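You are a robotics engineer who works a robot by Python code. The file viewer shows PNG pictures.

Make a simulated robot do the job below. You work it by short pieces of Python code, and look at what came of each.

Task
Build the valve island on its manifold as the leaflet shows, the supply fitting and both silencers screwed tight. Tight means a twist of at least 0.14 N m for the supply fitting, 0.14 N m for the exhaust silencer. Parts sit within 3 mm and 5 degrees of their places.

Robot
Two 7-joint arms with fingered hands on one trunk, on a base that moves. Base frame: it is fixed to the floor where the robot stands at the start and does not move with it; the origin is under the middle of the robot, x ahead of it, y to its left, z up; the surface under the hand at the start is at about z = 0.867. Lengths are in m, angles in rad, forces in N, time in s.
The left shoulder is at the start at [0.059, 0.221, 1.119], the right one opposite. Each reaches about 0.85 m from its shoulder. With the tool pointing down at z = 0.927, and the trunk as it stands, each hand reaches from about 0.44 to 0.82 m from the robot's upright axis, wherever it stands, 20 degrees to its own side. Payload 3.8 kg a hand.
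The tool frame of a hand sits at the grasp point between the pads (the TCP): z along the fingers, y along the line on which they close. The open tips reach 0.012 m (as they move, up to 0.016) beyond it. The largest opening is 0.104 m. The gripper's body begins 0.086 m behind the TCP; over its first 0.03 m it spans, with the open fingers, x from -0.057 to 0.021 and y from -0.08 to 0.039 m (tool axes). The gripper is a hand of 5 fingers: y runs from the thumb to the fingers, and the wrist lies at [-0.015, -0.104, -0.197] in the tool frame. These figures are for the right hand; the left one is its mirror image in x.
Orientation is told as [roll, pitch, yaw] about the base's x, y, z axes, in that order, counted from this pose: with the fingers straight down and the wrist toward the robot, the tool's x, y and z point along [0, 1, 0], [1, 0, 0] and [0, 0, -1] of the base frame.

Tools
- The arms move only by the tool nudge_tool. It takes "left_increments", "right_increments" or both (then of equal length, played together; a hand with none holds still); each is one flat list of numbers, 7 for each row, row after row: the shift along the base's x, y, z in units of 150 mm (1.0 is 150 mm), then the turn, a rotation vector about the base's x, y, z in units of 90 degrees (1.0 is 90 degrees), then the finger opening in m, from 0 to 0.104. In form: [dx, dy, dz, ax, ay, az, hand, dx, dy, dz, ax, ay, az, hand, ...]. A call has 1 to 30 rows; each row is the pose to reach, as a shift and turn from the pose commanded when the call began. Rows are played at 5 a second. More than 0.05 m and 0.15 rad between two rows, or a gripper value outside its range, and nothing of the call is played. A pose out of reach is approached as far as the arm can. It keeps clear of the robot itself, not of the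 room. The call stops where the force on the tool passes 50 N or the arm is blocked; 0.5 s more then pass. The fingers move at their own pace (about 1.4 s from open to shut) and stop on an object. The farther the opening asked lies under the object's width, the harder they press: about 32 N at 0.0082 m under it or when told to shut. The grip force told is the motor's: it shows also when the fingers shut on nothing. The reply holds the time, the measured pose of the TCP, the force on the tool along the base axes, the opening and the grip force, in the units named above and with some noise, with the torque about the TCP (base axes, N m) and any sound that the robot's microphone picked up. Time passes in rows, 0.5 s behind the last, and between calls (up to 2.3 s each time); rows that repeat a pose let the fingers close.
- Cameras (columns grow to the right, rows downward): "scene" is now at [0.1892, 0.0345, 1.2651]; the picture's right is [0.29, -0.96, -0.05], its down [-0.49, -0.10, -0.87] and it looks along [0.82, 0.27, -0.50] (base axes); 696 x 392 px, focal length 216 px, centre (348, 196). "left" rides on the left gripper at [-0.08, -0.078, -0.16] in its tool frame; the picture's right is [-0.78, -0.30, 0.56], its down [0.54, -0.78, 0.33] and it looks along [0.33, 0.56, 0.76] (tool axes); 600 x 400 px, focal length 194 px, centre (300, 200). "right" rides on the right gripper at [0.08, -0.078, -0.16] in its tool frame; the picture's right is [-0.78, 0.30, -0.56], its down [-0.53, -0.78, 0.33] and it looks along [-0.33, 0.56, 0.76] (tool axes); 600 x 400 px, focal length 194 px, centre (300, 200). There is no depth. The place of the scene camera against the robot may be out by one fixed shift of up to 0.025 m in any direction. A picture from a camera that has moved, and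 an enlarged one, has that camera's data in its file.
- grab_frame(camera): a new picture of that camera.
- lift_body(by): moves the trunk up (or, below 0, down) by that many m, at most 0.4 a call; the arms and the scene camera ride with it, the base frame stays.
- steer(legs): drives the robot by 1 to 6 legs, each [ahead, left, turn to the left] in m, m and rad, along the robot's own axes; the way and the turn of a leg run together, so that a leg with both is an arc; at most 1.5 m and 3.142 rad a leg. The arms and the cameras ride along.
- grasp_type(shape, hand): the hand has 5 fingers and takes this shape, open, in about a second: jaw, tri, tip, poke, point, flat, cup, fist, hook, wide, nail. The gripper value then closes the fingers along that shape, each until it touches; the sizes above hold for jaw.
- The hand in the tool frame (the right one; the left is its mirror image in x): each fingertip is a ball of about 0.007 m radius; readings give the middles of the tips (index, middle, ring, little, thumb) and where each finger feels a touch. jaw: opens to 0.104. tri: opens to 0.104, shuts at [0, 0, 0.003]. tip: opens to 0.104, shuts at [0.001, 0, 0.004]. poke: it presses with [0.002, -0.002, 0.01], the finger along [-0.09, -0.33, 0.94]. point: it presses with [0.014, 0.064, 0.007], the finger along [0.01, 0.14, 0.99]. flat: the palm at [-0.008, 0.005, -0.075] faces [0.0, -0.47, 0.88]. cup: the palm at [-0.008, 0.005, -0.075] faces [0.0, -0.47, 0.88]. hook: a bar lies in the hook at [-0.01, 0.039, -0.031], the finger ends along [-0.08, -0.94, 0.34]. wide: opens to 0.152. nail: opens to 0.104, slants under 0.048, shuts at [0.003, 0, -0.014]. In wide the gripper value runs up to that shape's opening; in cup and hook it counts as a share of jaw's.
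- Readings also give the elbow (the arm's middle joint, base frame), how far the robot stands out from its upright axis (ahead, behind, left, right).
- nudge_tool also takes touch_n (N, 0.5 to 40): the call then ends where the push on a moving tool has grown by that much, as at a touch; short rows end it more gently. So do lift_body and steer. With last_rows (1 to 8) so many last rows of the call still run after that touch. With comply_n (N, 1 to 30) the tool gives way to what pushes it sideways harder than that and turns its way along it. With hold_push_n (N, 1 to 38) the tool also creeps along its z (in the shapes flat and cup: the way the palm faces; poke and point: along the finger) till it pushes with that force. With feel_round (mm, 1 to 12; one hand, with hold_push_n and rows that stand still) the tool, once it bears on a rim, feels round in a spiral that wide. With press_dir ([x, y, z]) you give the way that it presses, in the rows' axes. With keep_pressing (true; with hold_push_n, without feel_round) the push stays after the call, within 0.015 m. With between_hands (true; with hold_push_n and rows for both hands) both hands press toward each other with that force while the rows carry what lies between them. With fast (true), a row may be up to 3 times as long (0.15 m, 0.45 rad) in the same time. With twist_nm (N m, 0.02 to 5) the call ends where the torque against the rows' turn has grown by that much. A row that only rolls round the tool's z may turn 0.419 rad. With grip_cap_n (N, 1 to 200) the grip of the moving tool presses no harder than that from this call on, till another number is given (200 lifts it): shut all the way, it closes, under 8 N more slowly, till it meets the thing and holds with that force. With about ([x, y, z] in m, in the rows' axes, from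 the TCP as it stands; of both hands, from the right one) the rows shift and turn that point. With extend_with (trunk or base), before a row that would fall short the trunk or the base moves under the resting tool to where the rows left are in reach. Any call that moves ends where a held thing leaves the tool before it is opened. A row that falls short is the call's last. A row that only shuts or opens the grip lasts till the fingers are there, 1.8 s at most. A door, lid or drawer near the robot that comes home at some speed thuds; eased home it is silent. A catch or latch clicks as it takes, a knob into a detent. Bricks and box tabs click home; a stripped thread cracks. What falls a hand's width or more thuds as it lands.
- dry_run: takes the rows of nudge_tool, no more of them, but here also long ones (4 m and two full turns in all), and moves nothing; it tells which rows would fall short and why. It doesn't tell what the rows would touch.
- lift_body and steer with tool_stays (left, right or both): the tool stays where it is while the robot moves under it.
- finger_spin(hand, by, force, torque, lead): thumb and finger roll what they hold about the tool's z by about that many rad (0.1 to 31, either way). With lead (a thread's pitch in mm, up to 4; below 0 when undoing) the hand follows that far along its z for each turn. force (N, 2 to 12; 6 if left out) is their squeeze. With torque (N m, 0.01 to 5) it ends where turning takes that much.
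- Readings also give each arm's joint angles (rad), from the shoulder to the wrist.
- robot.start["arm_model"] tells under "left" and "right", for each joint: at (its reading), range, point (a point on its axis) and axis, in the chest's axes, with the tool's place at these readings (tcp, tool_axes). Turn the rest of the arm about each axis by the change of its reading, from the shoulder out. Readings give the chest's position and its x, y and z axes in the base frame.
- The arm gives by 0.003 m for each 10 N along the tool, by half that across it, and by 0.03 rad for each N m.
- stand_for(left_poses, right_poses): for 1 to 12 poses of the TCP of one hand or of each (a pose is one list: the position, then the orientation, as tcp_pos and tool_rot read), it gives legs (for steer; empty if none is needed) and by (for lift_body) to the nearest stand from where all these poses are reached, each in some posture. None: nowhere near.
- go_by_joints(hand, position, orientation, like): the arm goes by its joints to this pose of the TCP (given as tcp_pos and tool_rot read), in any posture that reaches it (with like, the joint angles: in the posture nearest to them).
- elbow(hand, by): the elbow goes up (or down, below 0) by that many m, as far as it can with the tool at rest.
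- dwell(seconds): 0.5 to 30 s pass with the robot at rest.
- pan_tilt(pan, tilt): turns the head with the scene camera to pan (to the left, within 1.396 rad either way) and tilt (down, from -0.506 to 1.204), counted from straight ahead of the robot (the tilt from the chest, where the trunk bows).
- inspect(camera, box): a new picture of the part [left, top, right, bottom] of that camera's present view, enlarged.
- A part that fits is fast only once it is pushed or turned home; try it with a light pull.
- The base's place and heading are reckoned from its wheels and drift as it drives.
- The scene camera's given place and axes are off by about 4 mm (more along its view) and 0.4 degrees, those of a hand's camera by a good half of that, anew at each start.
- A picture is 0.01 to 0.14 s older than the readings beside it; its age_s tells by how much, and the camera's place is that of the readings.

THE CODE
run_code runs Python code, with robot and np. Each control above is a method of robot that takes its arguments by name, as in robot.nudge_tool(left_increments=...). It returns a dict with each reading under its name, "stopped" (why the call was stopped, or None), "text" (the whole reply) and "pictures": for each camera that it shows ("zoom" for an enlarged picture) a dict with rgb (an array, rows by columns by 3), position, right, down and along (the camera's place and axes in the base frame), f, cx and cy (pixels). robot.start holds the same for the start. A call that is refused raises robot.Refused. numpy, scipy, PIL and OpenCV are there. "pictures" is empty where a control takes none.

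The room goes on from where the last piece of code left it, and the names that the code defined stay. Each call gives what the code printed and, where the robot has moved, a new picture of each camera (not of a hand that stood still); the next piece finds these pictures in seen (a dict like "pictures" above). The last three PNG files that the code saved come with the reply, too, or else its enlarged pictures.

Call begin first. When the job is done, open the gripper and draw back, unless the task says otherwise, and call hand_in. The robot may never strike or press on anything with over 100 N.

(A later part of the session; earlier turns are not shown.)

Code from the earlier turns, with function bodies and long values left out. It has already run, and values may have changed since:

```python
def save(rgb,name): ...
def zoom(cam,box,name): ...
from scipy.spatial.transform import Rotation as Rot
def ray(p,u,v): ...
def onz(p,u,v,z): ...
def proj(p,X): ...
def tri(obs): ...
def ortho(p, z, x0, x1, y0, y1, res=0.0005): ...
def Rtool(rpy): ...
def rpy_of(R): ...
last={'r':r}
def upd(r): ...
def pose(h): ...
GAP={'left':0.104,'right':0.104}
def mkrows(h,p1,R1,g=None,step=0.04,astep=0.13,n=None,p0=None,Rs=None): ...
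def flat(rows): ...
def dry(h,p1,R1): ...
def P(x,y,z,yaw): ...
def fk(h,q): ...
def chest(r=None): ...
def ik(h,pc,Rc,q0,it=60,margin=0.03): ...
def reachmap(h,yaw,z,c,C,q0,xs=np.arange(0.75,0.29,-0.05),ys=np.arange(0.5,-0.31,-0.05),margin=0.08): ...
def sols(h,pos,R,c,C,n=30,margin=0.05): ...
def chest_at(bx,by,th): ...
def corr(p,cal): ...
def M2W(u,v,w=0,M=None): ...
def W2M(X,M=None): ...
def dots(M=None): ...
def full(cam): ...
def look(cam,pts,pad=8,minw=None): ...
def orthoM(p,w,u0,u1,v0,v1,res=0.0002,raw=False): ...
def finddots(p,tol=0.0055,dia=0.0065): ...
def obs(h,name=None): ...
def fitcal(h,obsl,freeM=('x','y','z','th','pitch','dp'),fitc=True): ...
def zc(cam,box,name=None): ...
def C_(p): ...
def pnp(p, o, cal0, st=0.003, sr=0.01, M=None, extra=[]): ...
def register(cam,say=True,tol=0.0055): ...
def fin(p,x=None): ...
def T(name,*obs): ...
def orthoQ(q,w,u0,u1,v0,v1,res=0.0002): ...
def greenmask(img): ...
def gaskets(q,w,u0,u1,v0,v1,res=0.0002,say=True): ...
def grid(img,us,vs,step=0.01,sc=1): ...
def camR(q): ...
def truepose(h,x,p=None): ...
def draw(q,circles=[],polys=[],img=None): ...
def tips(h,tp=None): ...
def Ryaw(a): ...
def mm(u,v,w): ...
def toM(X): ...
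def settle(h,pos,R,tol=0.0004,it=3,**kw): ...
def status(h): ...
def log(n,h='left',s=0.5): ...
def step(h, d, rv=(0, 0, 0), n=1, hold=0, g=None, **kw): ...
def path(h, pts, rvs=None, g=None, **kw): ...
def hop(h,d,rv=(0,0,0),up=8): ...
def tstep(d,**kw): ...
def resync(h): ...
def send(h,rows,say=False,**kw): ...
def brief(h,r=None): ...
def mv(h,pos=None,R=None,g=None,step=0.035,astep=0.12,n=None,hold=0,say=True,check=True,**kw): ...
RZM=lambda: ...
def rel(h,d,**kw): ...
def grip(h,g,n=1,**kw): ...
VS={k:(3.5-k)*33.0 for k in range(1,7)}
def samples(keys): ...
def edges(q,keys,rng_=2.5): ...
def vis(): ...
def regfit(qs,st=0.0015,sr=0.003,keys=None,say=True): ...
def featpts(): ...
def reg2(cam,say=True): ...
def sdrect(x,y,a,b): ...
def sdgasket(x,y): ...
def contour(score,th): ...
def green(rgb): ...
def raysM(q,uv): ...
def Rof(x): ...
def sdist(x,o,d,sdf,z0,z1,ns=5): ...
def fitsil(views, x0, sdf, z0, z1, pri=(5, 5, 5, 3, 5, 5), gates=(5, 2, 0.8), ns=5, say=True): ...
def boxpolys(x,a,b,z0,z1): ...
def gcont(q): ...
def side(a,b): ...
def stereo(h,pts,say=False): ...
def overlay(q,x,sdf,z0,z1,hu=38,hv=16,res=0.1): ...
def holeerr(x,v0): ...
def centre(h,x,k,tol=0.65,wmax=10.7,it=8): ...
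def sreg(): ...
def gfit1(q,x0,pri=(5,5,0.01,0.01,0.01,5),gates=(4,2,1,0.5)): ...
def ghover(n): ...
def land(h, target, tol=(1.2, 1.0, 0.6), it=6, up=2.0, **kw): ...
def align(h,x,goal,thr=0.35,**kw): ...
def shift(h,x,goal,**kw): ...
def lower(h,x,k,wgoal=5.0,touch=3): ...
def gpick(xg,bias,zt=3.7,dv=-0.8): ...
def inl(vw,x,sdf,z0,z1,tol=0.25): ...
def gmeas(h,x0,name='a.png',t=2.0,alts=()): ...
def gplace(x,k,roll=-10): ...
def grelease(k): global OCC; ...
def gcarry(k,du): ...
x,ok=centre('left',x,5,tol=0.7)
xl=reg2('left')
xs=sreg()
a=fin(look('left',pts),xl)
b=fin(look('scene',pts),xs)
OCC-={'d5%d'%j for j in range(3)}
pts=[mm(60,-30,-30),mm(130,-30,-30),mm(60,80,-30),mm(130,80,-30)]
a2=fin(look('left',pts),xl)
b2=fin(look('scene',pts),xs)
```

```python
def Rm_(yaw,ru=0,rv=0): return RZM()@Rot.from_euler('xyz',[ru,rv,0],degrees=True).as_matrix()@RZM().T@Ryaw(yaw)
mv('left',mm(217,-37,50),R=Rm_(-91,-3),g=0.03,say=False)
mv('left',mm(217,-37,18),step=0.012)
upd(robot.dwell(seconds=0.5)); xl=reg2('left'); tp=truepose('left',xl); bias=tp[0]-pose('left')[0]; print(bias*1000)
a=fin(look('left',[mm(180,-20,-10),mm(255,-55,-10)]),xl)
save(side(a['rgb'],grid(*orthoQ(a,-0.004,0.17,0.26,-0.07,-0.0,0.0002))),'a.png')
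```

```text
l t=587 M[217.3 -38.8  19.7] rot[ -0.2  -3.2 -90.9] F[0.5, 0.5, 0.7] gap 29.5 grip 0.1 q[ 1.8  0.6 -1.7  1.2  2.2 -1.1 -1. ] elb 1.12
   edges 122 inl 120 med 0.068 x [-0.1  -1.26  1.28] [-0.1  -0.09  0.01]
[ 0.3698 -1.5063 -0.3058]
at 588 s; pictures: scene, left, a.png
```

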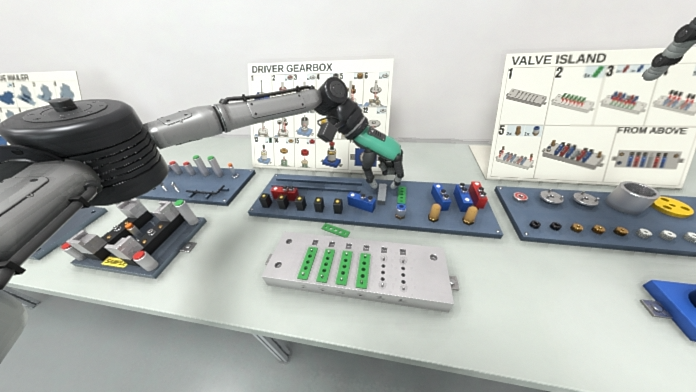

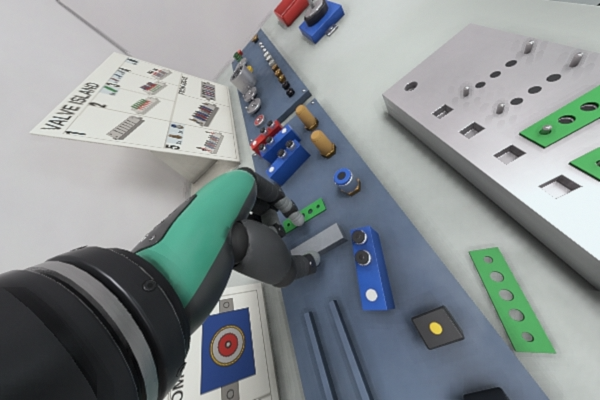

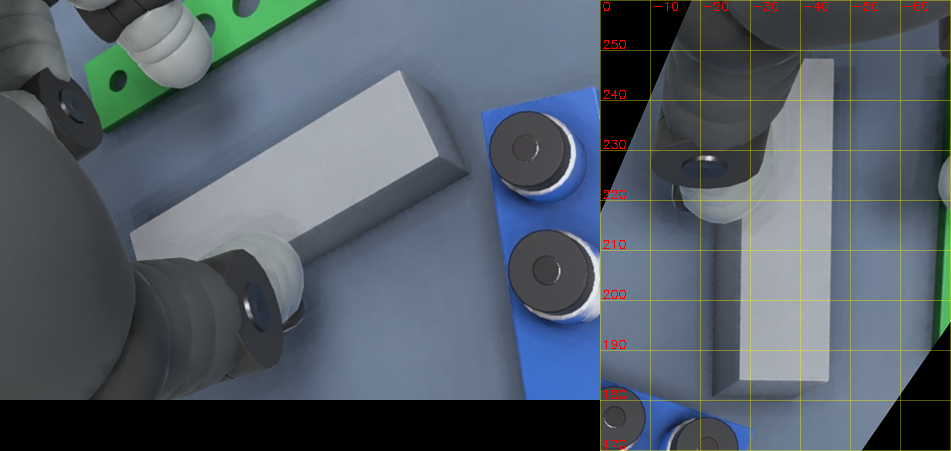

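```python
mv('left',mm(216.5,-37.3,8)-bias,step=0.005,say=False)
mv('left',mm(216.5,-37.3,-6)-bias,step=0.002,touch_n=3)
grip('left',0.0,n=5,grip_cap_n=8)
rel('left',(0,0,20),step=0.005)
save(side(look('left',[mm(180,-20,10),mm(255,-55,10)])['rgb'],look('scene',[mm(216,-37,10)])['rgb']),'a.png')
```

```text
l t=594 M[214.8 -35.   -4.7] rot[ -0.2  -3.2 -90.9] F[-0.6, -0.7, 1.0] gap 32.2 grip 0.1 q[ 1.7  0.6 -1.7  1.2  2.2 -1.1 -1.1] elb 1.11 STOPPED: stopped in row 8 (left hand): the force on the tool changed by as much as was asked; the commanded pose now lies on the row's line, as far along as the tool got
l t=596 M[215.1 -35.   -4.3] rot[ -0.2  -3.2 -90.9] F[-0.13, -0.35, 0.2] gap 16.6 grip 7.8 q[ 1.7  0.6 -1.7  1.2  2.2 -1.1 -1.1] elb 1.11 | left_touch: [[-0.0006, 0.0077, 0.004], -, -, -, [0.0, -0.0097, 0.0029]]
l t=598 M[214.3 -37.5  15.4] rot[ -0.2  -3.2 -90.9] F[0.5, 0.1, 0.3] gap 16.6 grip 8.1 q[ 1.8  0.6 -1.7  1.2  2.2 -1.1 -1. ] elb 1.12 | left_touch: [[-0.001, 0.0079, 0.0032], -, -, -, [-0.0005, -0.0099, 0.0031]]
at 598 s; pictures: scene, left, a.png
```

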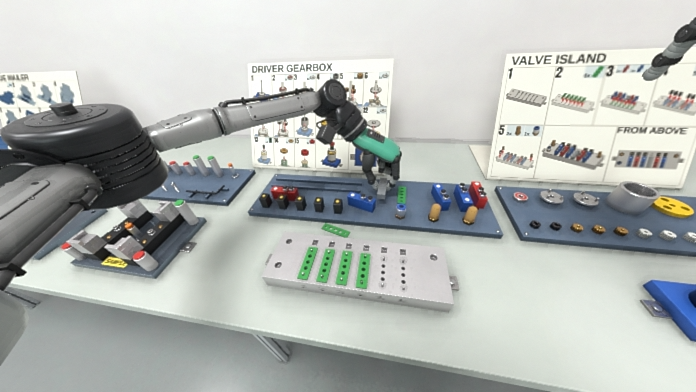

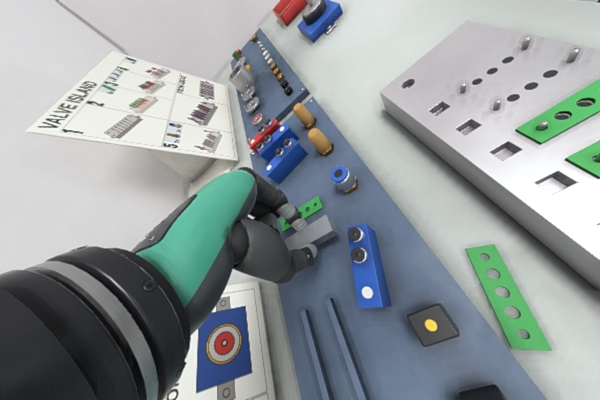

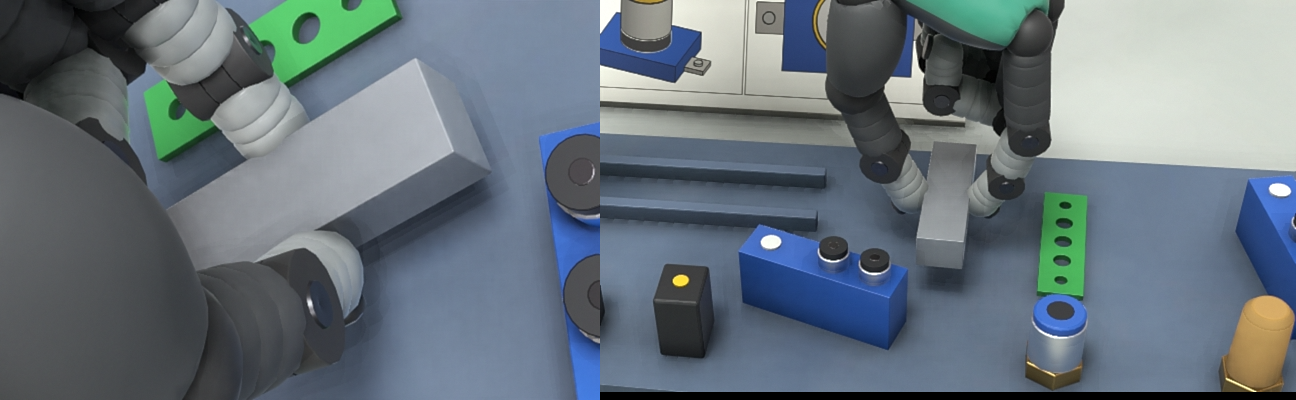

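```python
def free(h): return all(t is None for t in (last['r'].get(h+'_touch') or [None]))
rel('left',(0,0,35),step=0.012,say=False)
mv('left',mm(238,105,50),step=0.02,say=False)
mv('left',mm(238,105,20),step=0.01,say=False)
save(look('scene',[mm(238,105,10)])['rgb'],'b.png')
mv('left',mm(238,105,1),step=0.002,touch_n=2.5)
grip('left',0.034,n=2); print(free('left'))
save(side(look('left',[mm(205,120,0),mm(275,90,0)])['rgb'],look('scene',[mm(238,105,0)])['rgb']),'a.png')
```

```text
l t=607 M[240.2 104.7   4.1] rot[ -0.2  -3.3 -91. ] F[-0.3, -0.9, 0.2] gap 16.4 grip 7.9 q[ 1.7  0.8 -1.6  1.1  2.3 -1.3 -1.3] elb 1.11 STOPPED: stopped in row 10 (left hand): the force on the tool changed by as much as was asked; the commanded pose now lies on the row's line, as far along as the tool got | left_touch: [[-0.001, 0.0077, 0.0036], -, -, -, [-0.0001, -0.0097, 0.002]]
l t=609 M[240.2 104.8   4. ] rot[ -0.2  -3.3 -91. ] F[-0.02, -0.2, 0.13] gap 35.4 grip 0.1 q[ 1.7  0.8 -1.6  1.1  2.3 -1.3 -1.3] elb 1.11
True
at 610 s; pictures: scene, left, b.png, a.png
```

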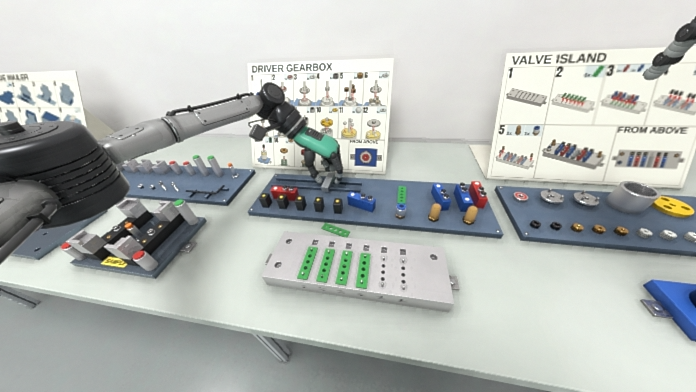

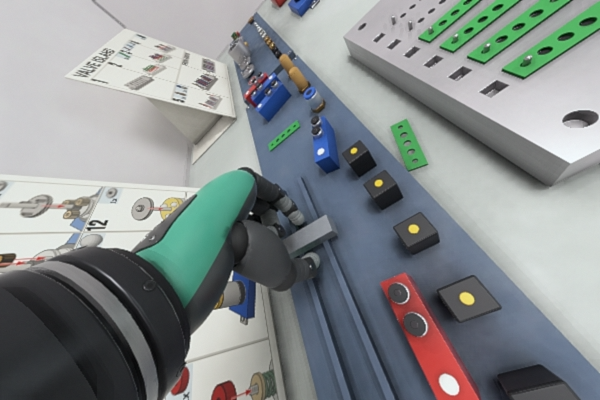

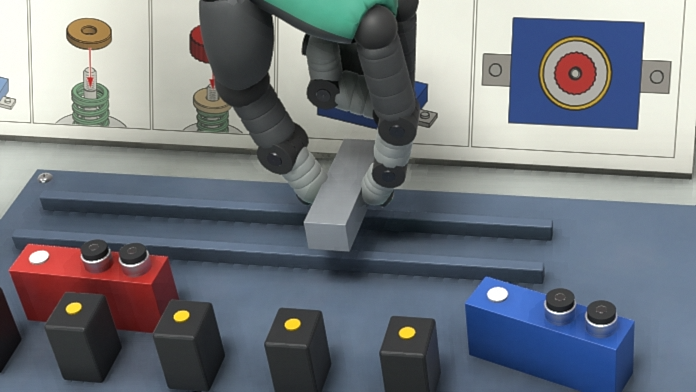

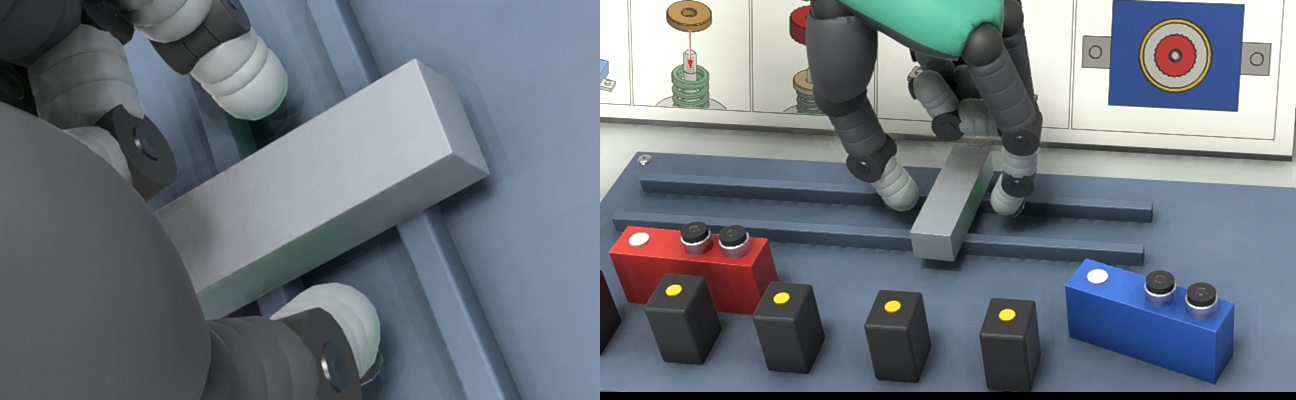

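```python
rel('left',(0,0,50),step=0.012,say=False)
mv('left',mm(222,-82,60),R=Ryaw(-92.9),say=False)
upd(robot.grasp_type(shape='nail',hand='left')); resync('left')
grip('left',0.028,n=3)
mv('left',mm(222,-83.5,8),step=0.01)
def hov(g,h='left',name='a.png'):
    upd(robot.dwell(seconds=0.5))
    xl=reg2(h); xs=sreg(); tp=truepose(h,xl); R=Rof(np.array(g,float)); pts=[mm(*(np.array(g[:3])+R@[s*34,t_*12,0])) for s in (-1,1) for t_ in (-1,1)]
    a=fin(look(h,pts,pad=14),xl); b=fin(look('scene',pts,pad=4),xs)
    x=fitsil([(a,gcont(a))],g,sdgasket,-1,1,pri=(5,5,2,0.3,0.3,5),gates=(4,2,1,0.5))
    save(side(overlay(a,x,sdgasket,-1,1),np.vstack([a['rgb'],b['rgb'][:,48:648]])),name)
    bias=tp[0]-pose(h)[0]; ti=tips(h,tp); print('   bias',np.round(bias*1000,2),'tips',toM(ti[0]),toM(ti[1]),'tcp',toM(tp[0])); return x,bias
xg,bias=hov([222.7,-84.6,-14.5,0,0,-2.9])
```

```text
l t=618 M[220.3 -82.2  59.1] rot[  0.1  -0.1 -93. ] F[-0.12, -0.06, -0.17] gap 28.3 grip 0.0 q[ 1.8  0.5 -1.6  1.1  2.2 -1.2 -1. ] elb 1.15
l t=620 M[222.4 -85.5   8.6] rot[  0.1  -0.1 -93. ] F[0.9, -0.7, 0.0] gap 28.6 grip 0.1 q[ 1.7  0.5 -1.6  1.1  2.1 -1.1 -1. ] elb 1.12
   edges 83 inl 81 med 0.056 x [ 0.37 -1.53  0.01] [-0.07 -0.14  0.09]
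   fit [222.7  -85.2  -16.36   0.12  -0.5   -2.67] grow -0.08 n [587] med 0.018
   bias [-0.51 -1.07  0.54] tips [ 218.21 -107.14   24.17] [221.35 -64.25  24.13] tcp [221.77 -86.41   9.36]
at 622 s; pictures: scene, left, a.png
```

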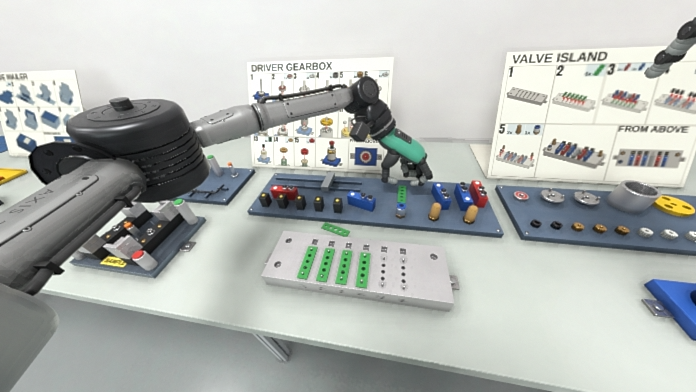

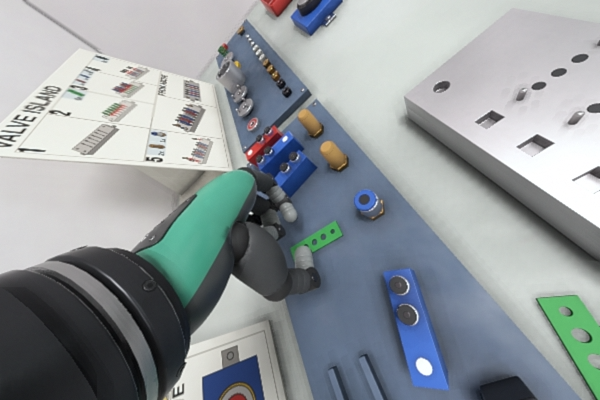

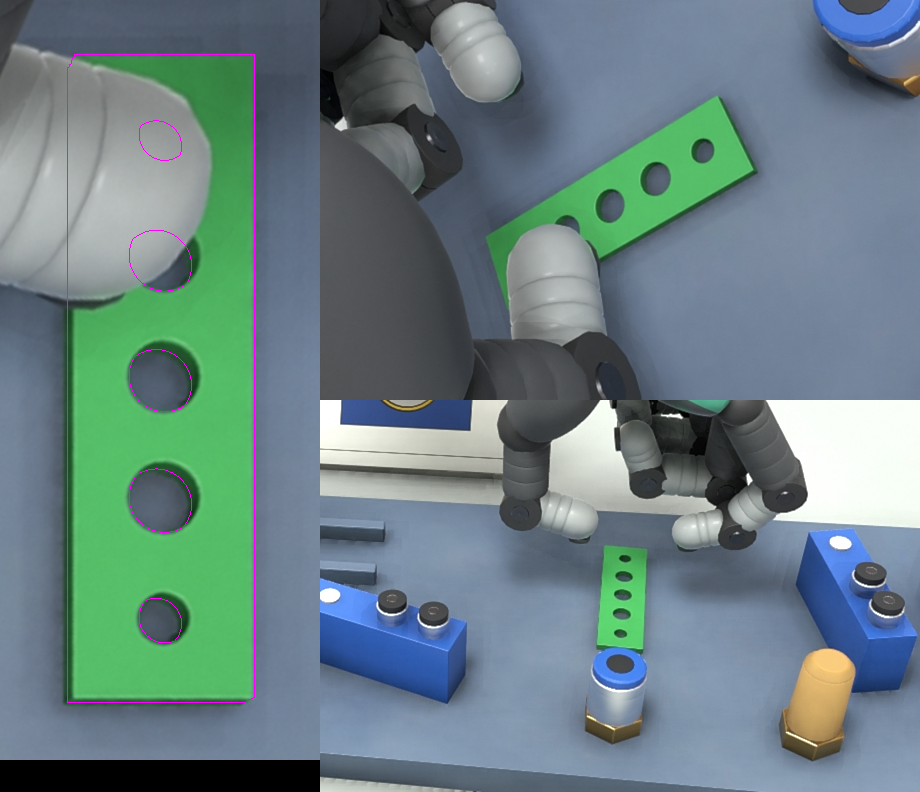

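```python
def nailpick(xg,bias,h='left'):
    pm,Rm=pose(h); ti=tips(h); mid=(ti[0]+ti[1])/2-pm
    tgt=mm(xg[0],xg[1],xg[2]+14)-mid-bias
    mv(h,tgt,step=0.004,touch_n=3); land(h,tgt,tol=(1.5,1.2,3),it=3,touch_n=3)
    r=send(h,[[0]*6+[GAP[h]]]*8,say=True,hold_push_n=3)
    print(r[h+'_fingertips'])
nailpick(xg,bias)
save(side(look('left',[mm(190,-60,-15),mm(255,-110,-15)])['rgb'],look('scene',[mm(222,-85,0)])['rgb']),'a.png')
```

```text
l t=626 M[227.6 -84.1 -18.8] rot[  0.   -0.1 -93. ] F[0.4, 0.0, 0.1] gap 28.6 grip 0.1 q[ 1.7  0.4 -1.7  1.1  2.2 -1.1 -1.1] elb 1.11
   land 1 [-0.6  0.1  1.2]
l t=629 M[224.8 -83.5 -24.9] rot[  0.1  -0.1 -93. ] F[0.15, 0.02, 0.59] gap 28.6 grip 0.1 q[ 1.7  0.4 -1.7  1.1  2.1 -1.1 -1.1] elb 1.10 | left_touch: [[-0.0059, 0.0171, -0.0077], -, -, -, [-0.0019, -0.0234, -0.0072]]
[[-0.0024, 0.0209, -0.0148], [0.0086, -0.0032, -0.0483], [0.0242, -0.0067, -0.056], [0.0365, -0.0081, -0.0613], [-0.0015, -0.0221, -0.0148]]
at 629 s; pictures: scene, left, a.png
```

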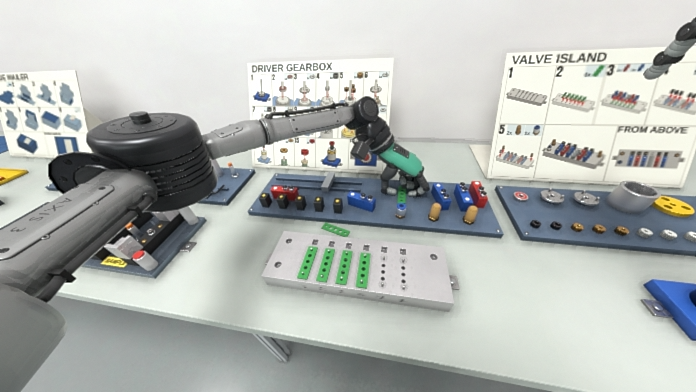

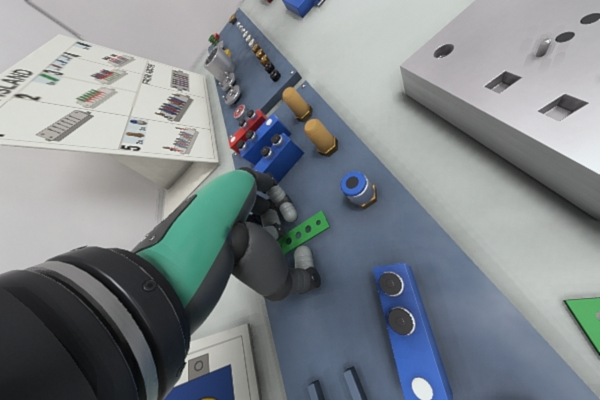

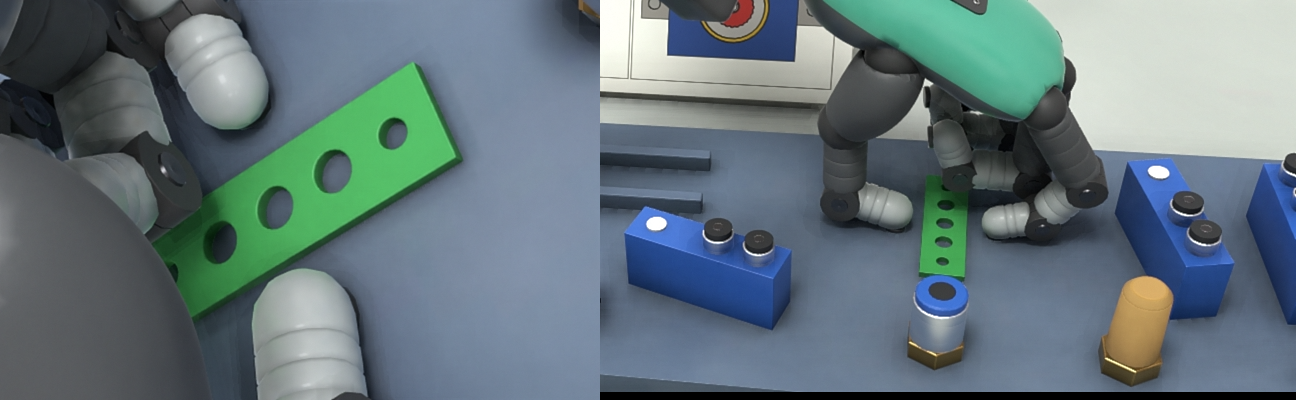

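```python
grip('left',0.0,n=8,grip_cap_n=5,hold_push_n=3)
print(last['r']['left_fingertips'])
rel('left',(0,0,24),step=0.008)
save(side(look('left',[mm(190,-60,10),mm(255,-110,10)])['rgb'],look('scene',[mm(222,-85,10)])['rgb']),'a.png')
```

```text
l t=633 M[225.6 -84.5 -23.8] rot[  0.1  -0.2 -93. ] F[0.17, -0.68, 3.12] gap 12.4 grip 4.7 q[ 1.7  0.4 -1.7  1.1  2.1 -1.1 -1.1] elb 1.10 | left_touch: [[-0.0008, 0.0091, -0.0071], -, -, -, [-0.0004, -0.0101, -0.0083]]
[[-0.0034, 0.0128, -0.013], [0.0082, -0.0031, -0.0562], [0.0248, -0.0069, -0.063], [0.0363, -0.0059, -0.0684], [-0.0033, -0.0157, -0.0155]]
l t=635 M[225.2 -84.4  -2. ] rot[  0.1  -0.1 -93. ] F[-0.7, 0.0, 0.2] gap 11.6 grip 4.7 q[ 1.7  0.4 -1.6  1.1  2.1 -1.1 -1. ] elb 1.11 | left_touch: [[0.0007, 0.0078, -0.0071], -, -, -, [0.0007, -0.009, -0.0064]]
at 635 s; pictures: scene, left, a.png
```

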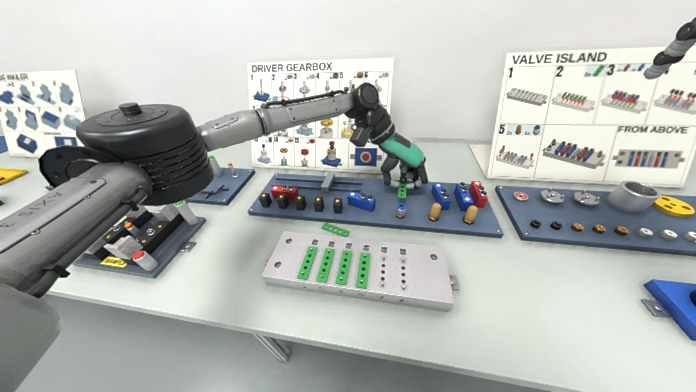

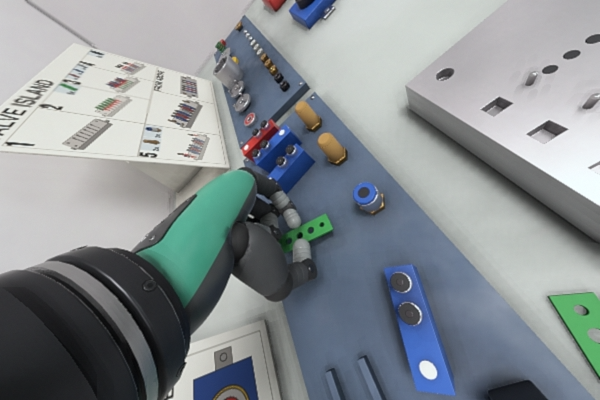

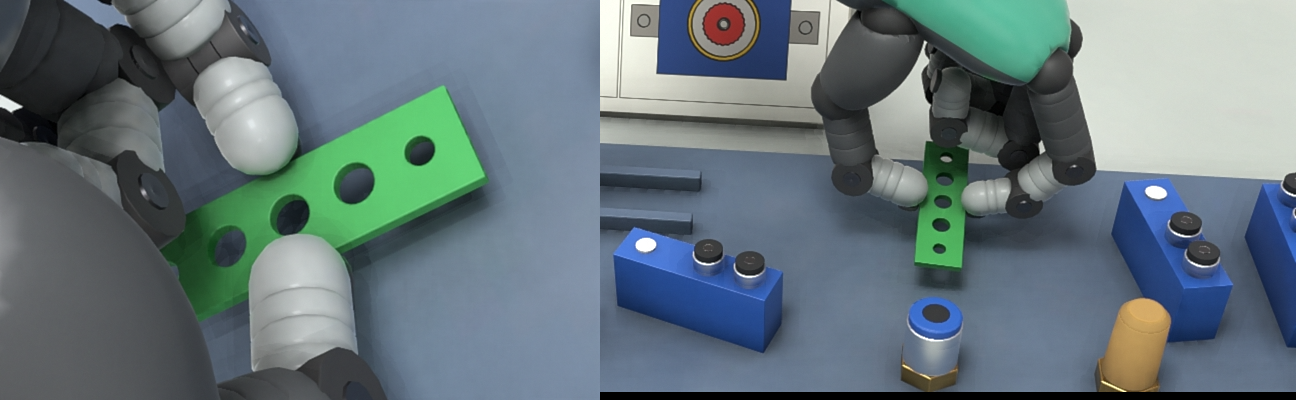

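```python
rel('left',(0,0,45),step=0.01,say=False)
mv('left',mm(60,VS[5],50),R=Ryaw(-90),step=0.025,say=False)
mv('left',mm(2,VS[5],18),step=0.015)
t=toM(pose('left')[0])
ALTN=[(0,0,0,0,10,0),(0,0,0,0,-10,0),(0,0,0,0,10,-5),(0,0,0,0,0,-5),(0,0,0,0,0,5),(0,0,0,0,-10,-5),(0,0,0,0,18,-3)]
x,tp=gmeas('left',[t[0]-2,t[1]+0.6,t[2]+7,0,0,0],alts=ALTN); x2,tp=gmeas('left',x); x=(x+x2)/2
```

```text
l t=642 M[  0.9 -50.   18.3] rot[  0.1   0.4 -90.1] F[0.0, 0.7, -0.5] gap 11.7 grip 5.4 q[ 1.9  1.  -1.8  2.2  1.8 -0.8 -0.3] elb 1.15 | left_touch: [[0.0005, 0.0078, -0.008], -, -, -, [0.0015, -0.0102, -0.0064]]
   gasket [ -1.07 -47.83  24.54  -3.38 -13.5   -0.5 ] inl 1491 from read tcp [-1.73  2.47  6.52]
   gasket [ -1.03 -47.77  24.6   -3.75 -13.62  -0.34] inl 1476 from read tcp [-1.68  2.63  6.58]
at 648 s; pictures: scene, left, a.png
```

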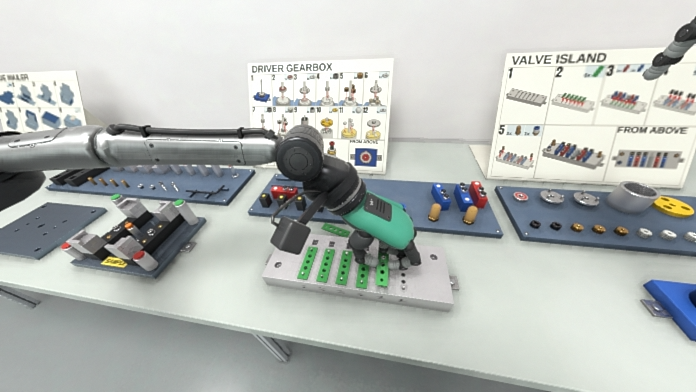

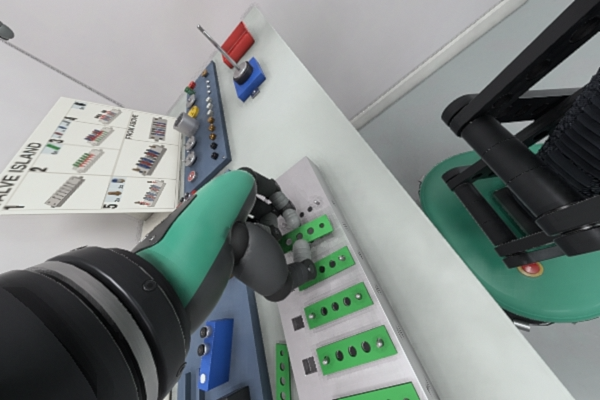

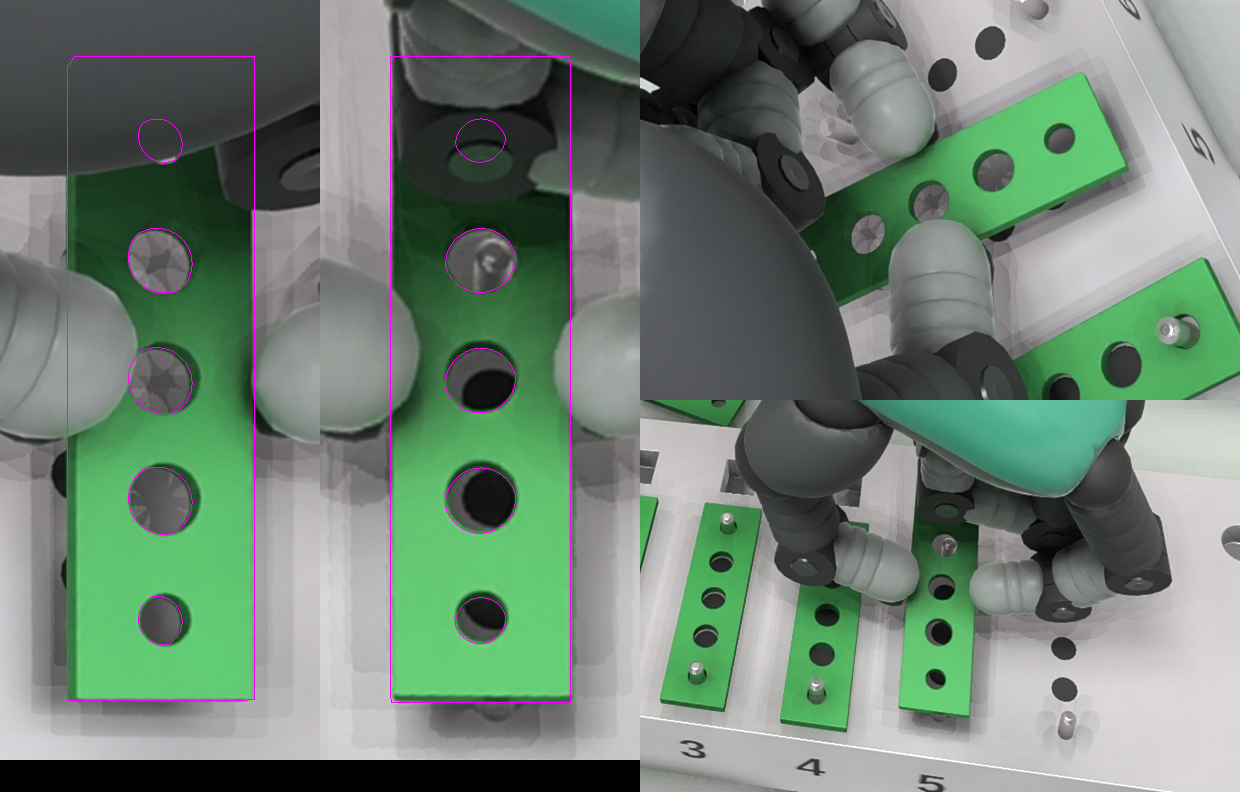

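```python
x=gplace(x,5,roll=-3)
```

```text
gasket [ -0.98 -51.78  19.06   2.42  -0.18   2.19] inl 1824 from read tcp [0.46 1.58 6.94]
   gasket [ -0.15 -51.61  19.12   0.14  -0.61  -2.92] inl 1771 from read tcp [1.29 1.75 7.  ]
   gasket [ -1.42 -49.76  12.04   0.18   0.73  -1.27] inl 1824 from read tcp [0.29 0.95 7.52]
   gasket [ -0.65 -49.84  11.33   0.81   0.21   2.12] inl 1812 from read tcp [-0.38  1.45  7.01]
l t=669 M[  0.4 -51.4   2. ] rot[-13.6   1.2 -89.5] F[0.2, 0.2, -0.4] gap 11.5 grip 5.3 q[ 1.8  0.9 -1.8  2.   2.  -0.9 -0.5] elb 1.13 STOPPED: stopped in row 5 (left hand): the force on the tool changed by as much as was asked; the commanded pose now lies on the row's line, as far along as the tool got | left_touch: [[0.0006, 0.0074, -0.0067], -, -, -, [0.0005, -0.0105, -0.0074]]
   gasket [ -0.49 -49.77   9.7    1.1   -2.74   0.68] inl 1844 from read tcp [-0.74  1.39  7.08]
[array([-0.46, -0.55,  8.55]), array([-0.52,  0.02, 10.84])]
at 671 s; pictures: scene, left, a.png
```

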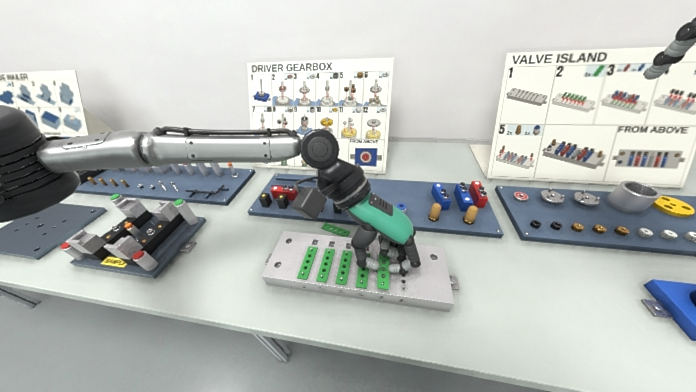

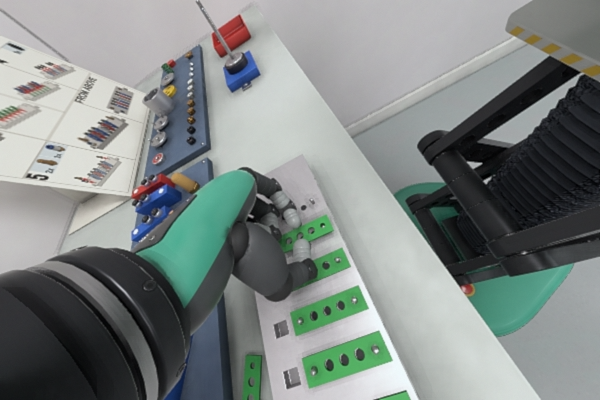

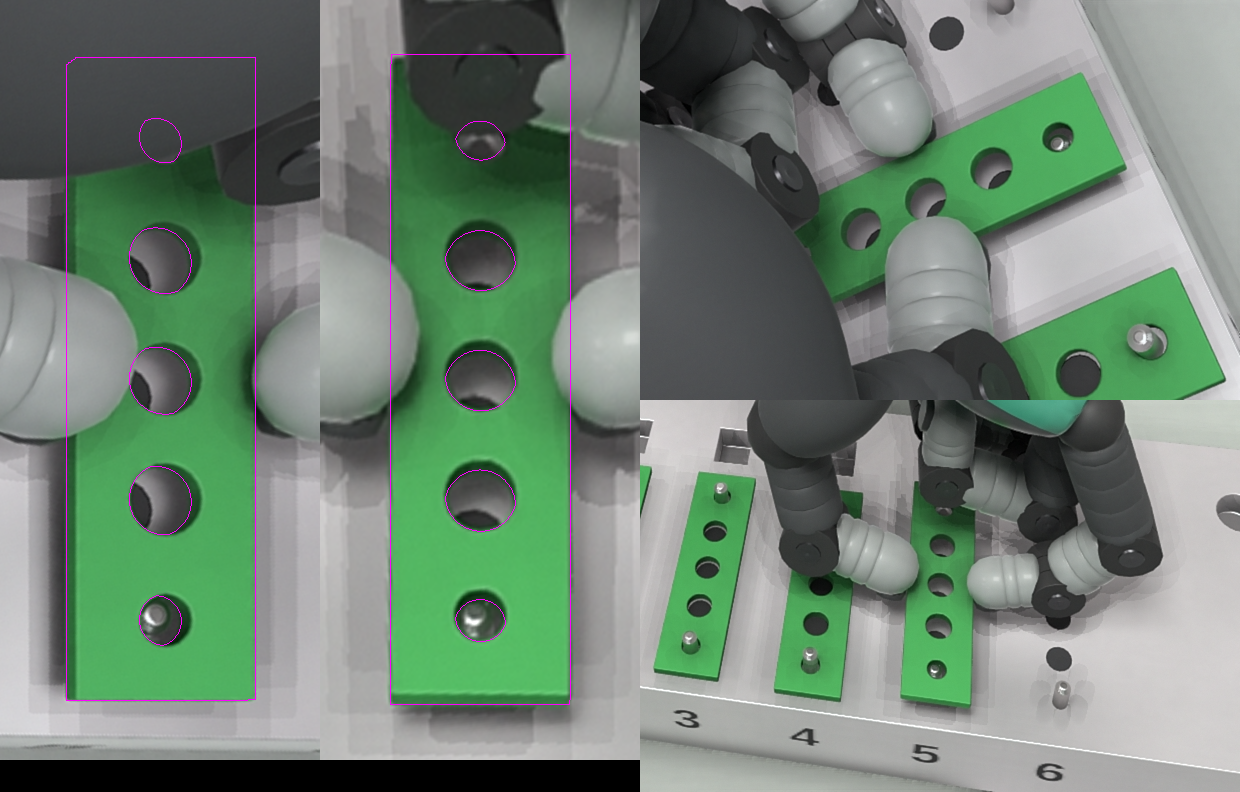

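```python
x=lower('left',x,5,wgoal=3.5,touch=3.5); print(holeerr(x,VS[5]))
```

```text
l t=674 M[ -1.2 -51.1  -2.3] rot[-13.5   1.2 -89.5] F[1.4, -0.9, 0.0] gap 11.8 grip 4.9 q[ 1.8  0.9 -1.8  2.   2.  -0.9 -0.5] elb 1.13 | left_touch: [[0.0009, 0.0071, -0.0077], -, -, -, [0.0021, -0.0102, -0.0072]]
   gasket [ -0.33 -48.92   3.77   1.58  -2.09  -0.01] inl 1634 from read tcp [0.8  1.96 6.15]
[array([-0.31,  0.59,  2.9 ]), array([-0.34,  0.58,  4.65])]
at 676 s; pictures: scene, left, a.png
```

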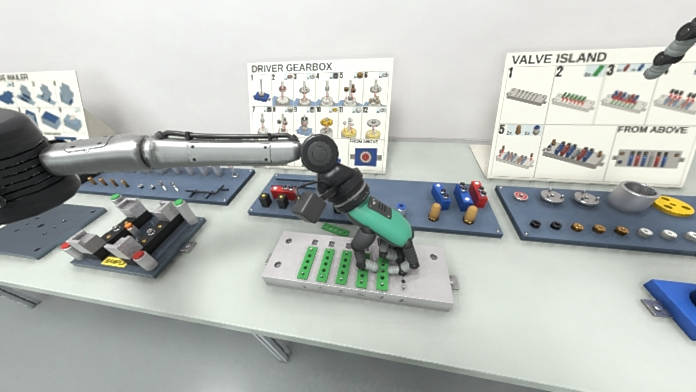

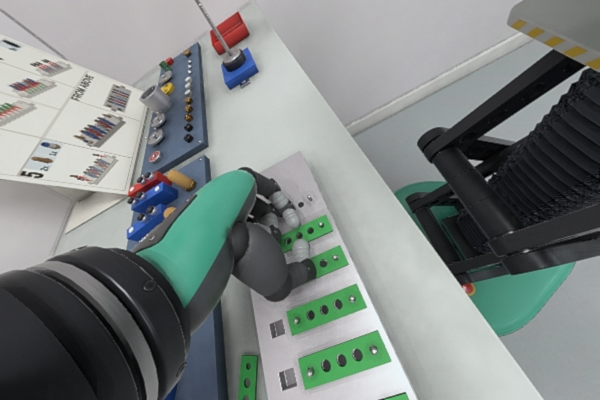

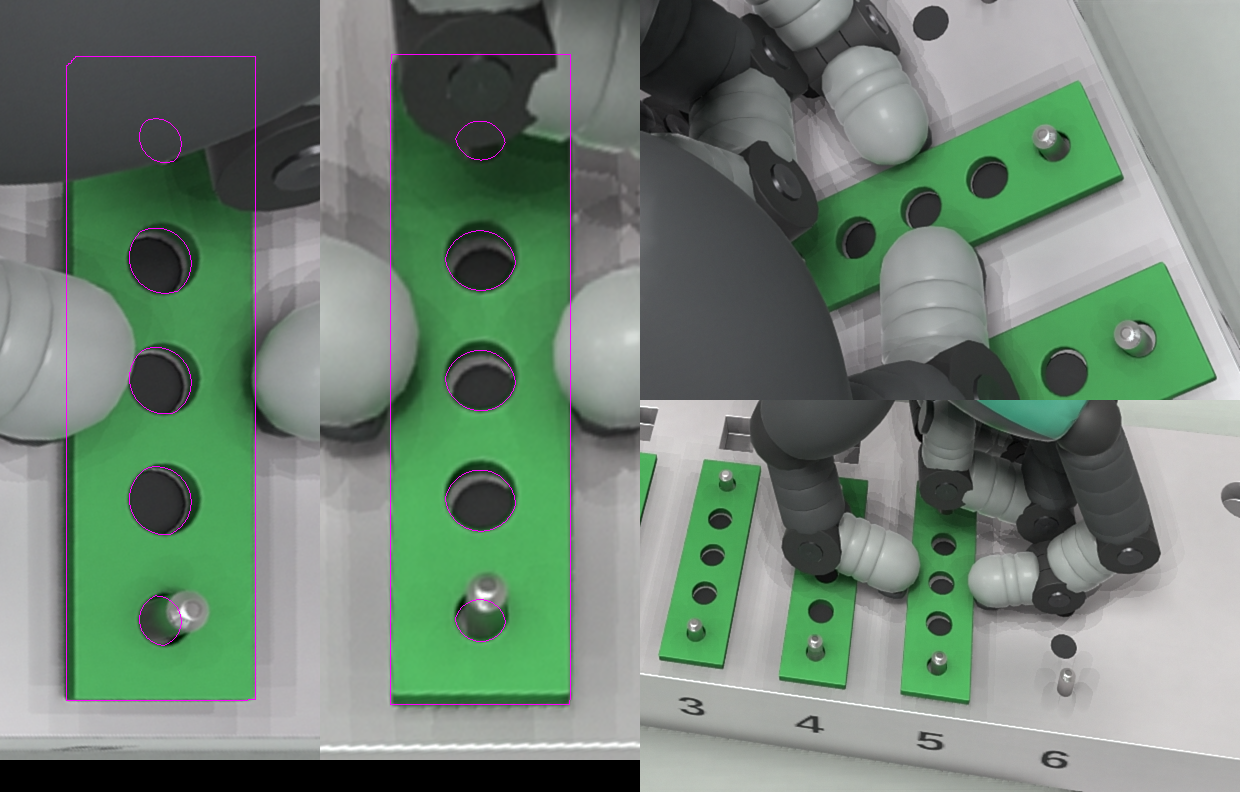

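```python
grip('left',0.028,n=2); print(free('left'))
x,tp=gmeas('left',[0,VS[5],1,0,0,0])
rel('left',(0,0,16),step=0.004)
save(look('scene',[mm(0,VS[5],0)])['rgb'],'b.png')
```

```text
l t=680 M[  0.1 -50.1  -3.5] rot[-13.5   1.2 -89.5] F[0.17, -0.61, 0.14] gap 27.2 grip 0.0 q[ 1.8  0.9 -1.8  2.   2.  -0.9 -0.5] elb 1.13
True
   gasket [ -0.28 -48.9    2.34   1.89   0.19  -0.26] inl 1931 from read tcp [-0.36  1.23  5.82]
l t=685 M[  1.  -48.   14.4] rot[-13.4   1.2 -89.5] F[-1.3, -0.5, 0.2] gap 27.2 grip 0.0 q[ 1.9  0.9 -1.8  2.   2.1 -0.9 -0.4] elb 1.14
at 685 s; pictures: scene, left, a.png, b.png
```

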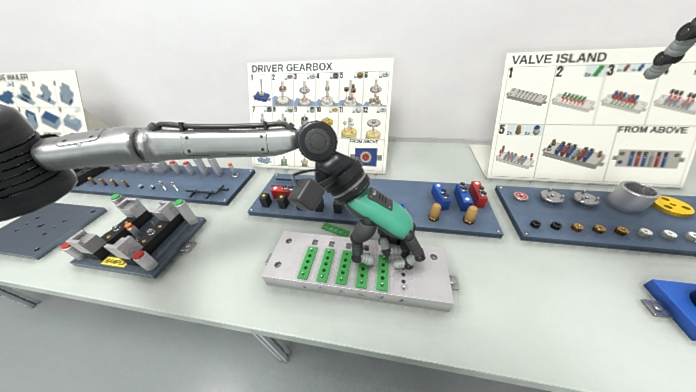

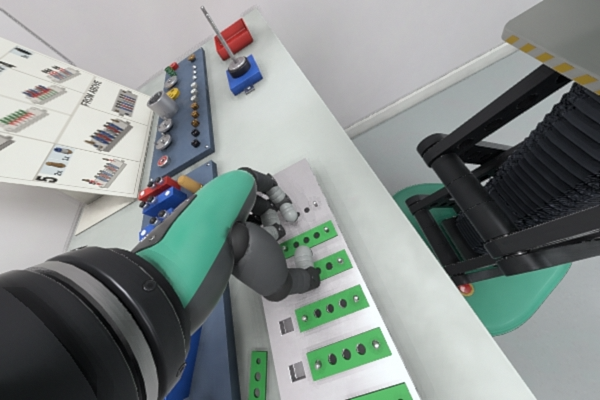

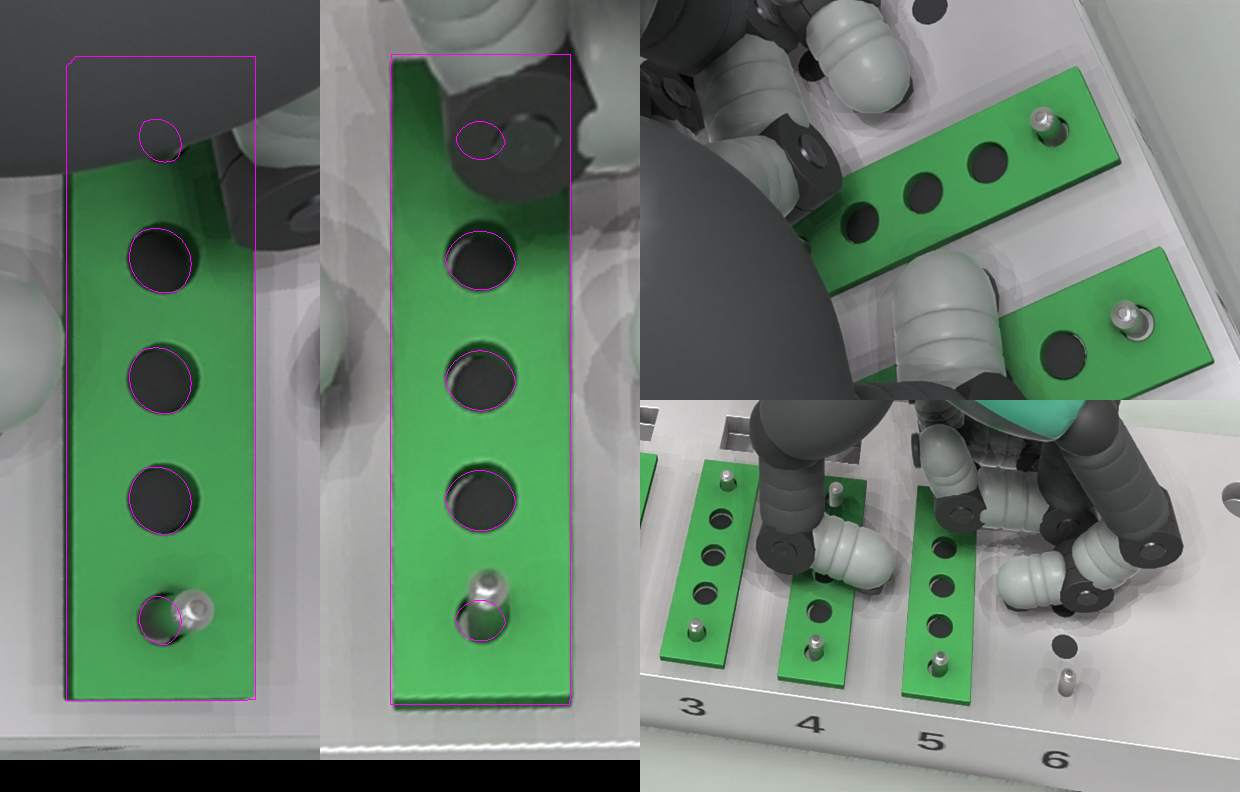

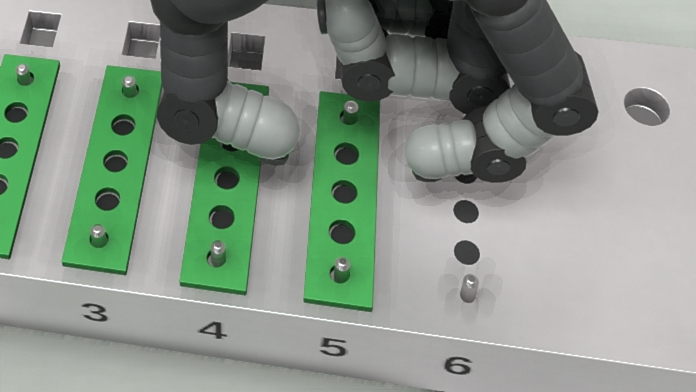

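```python
OCC|={'d5%d'%j for j in range(3)}
rel('left',(0,0,50),step=0.015,say=False)
mv('left',mm(95,90,90),R=Ryaw(-90),say=False)
r=upd(robot.grasp_type(shape='poke',hand='left')); resync('left'); print(r['left_fingertips'],r['left_finger_gap'])
save(look('scene',[mm(95,150,90),mm(95,20,160),mm(95,20,60)])['rgb'],'a.png')
r=upd(robot.grasp_type(shape='point',hand='left')); resync('left'); print(r['left_fingertips'],r['left_finger_gap'])
save(look('scene',[mm(95,150,90),mm(95,20,160),mm(95,20,60)])['rgb'],'b.png')
```

```text
[[-0.0023, 0.0024, 0.0048], [0.0097, -0.0036, -0.041], [0.0255, -0.0066, -0.0513], [0.0379, -0.0096, -0.0572], [-0.0128, 0.0001, -0.0359]] 0.0
[[-0.0144, 0.0629, 0.0006], [0.0103, -0.0084, -0.0522], [0.0249, -0.0108, -0.057], [0.0369, -0.0104, -0.0613], [-0.0187, 0.0331, -0.0274]] 0.0
at 693 s; pictures: scene, left, a.png, b.png
```

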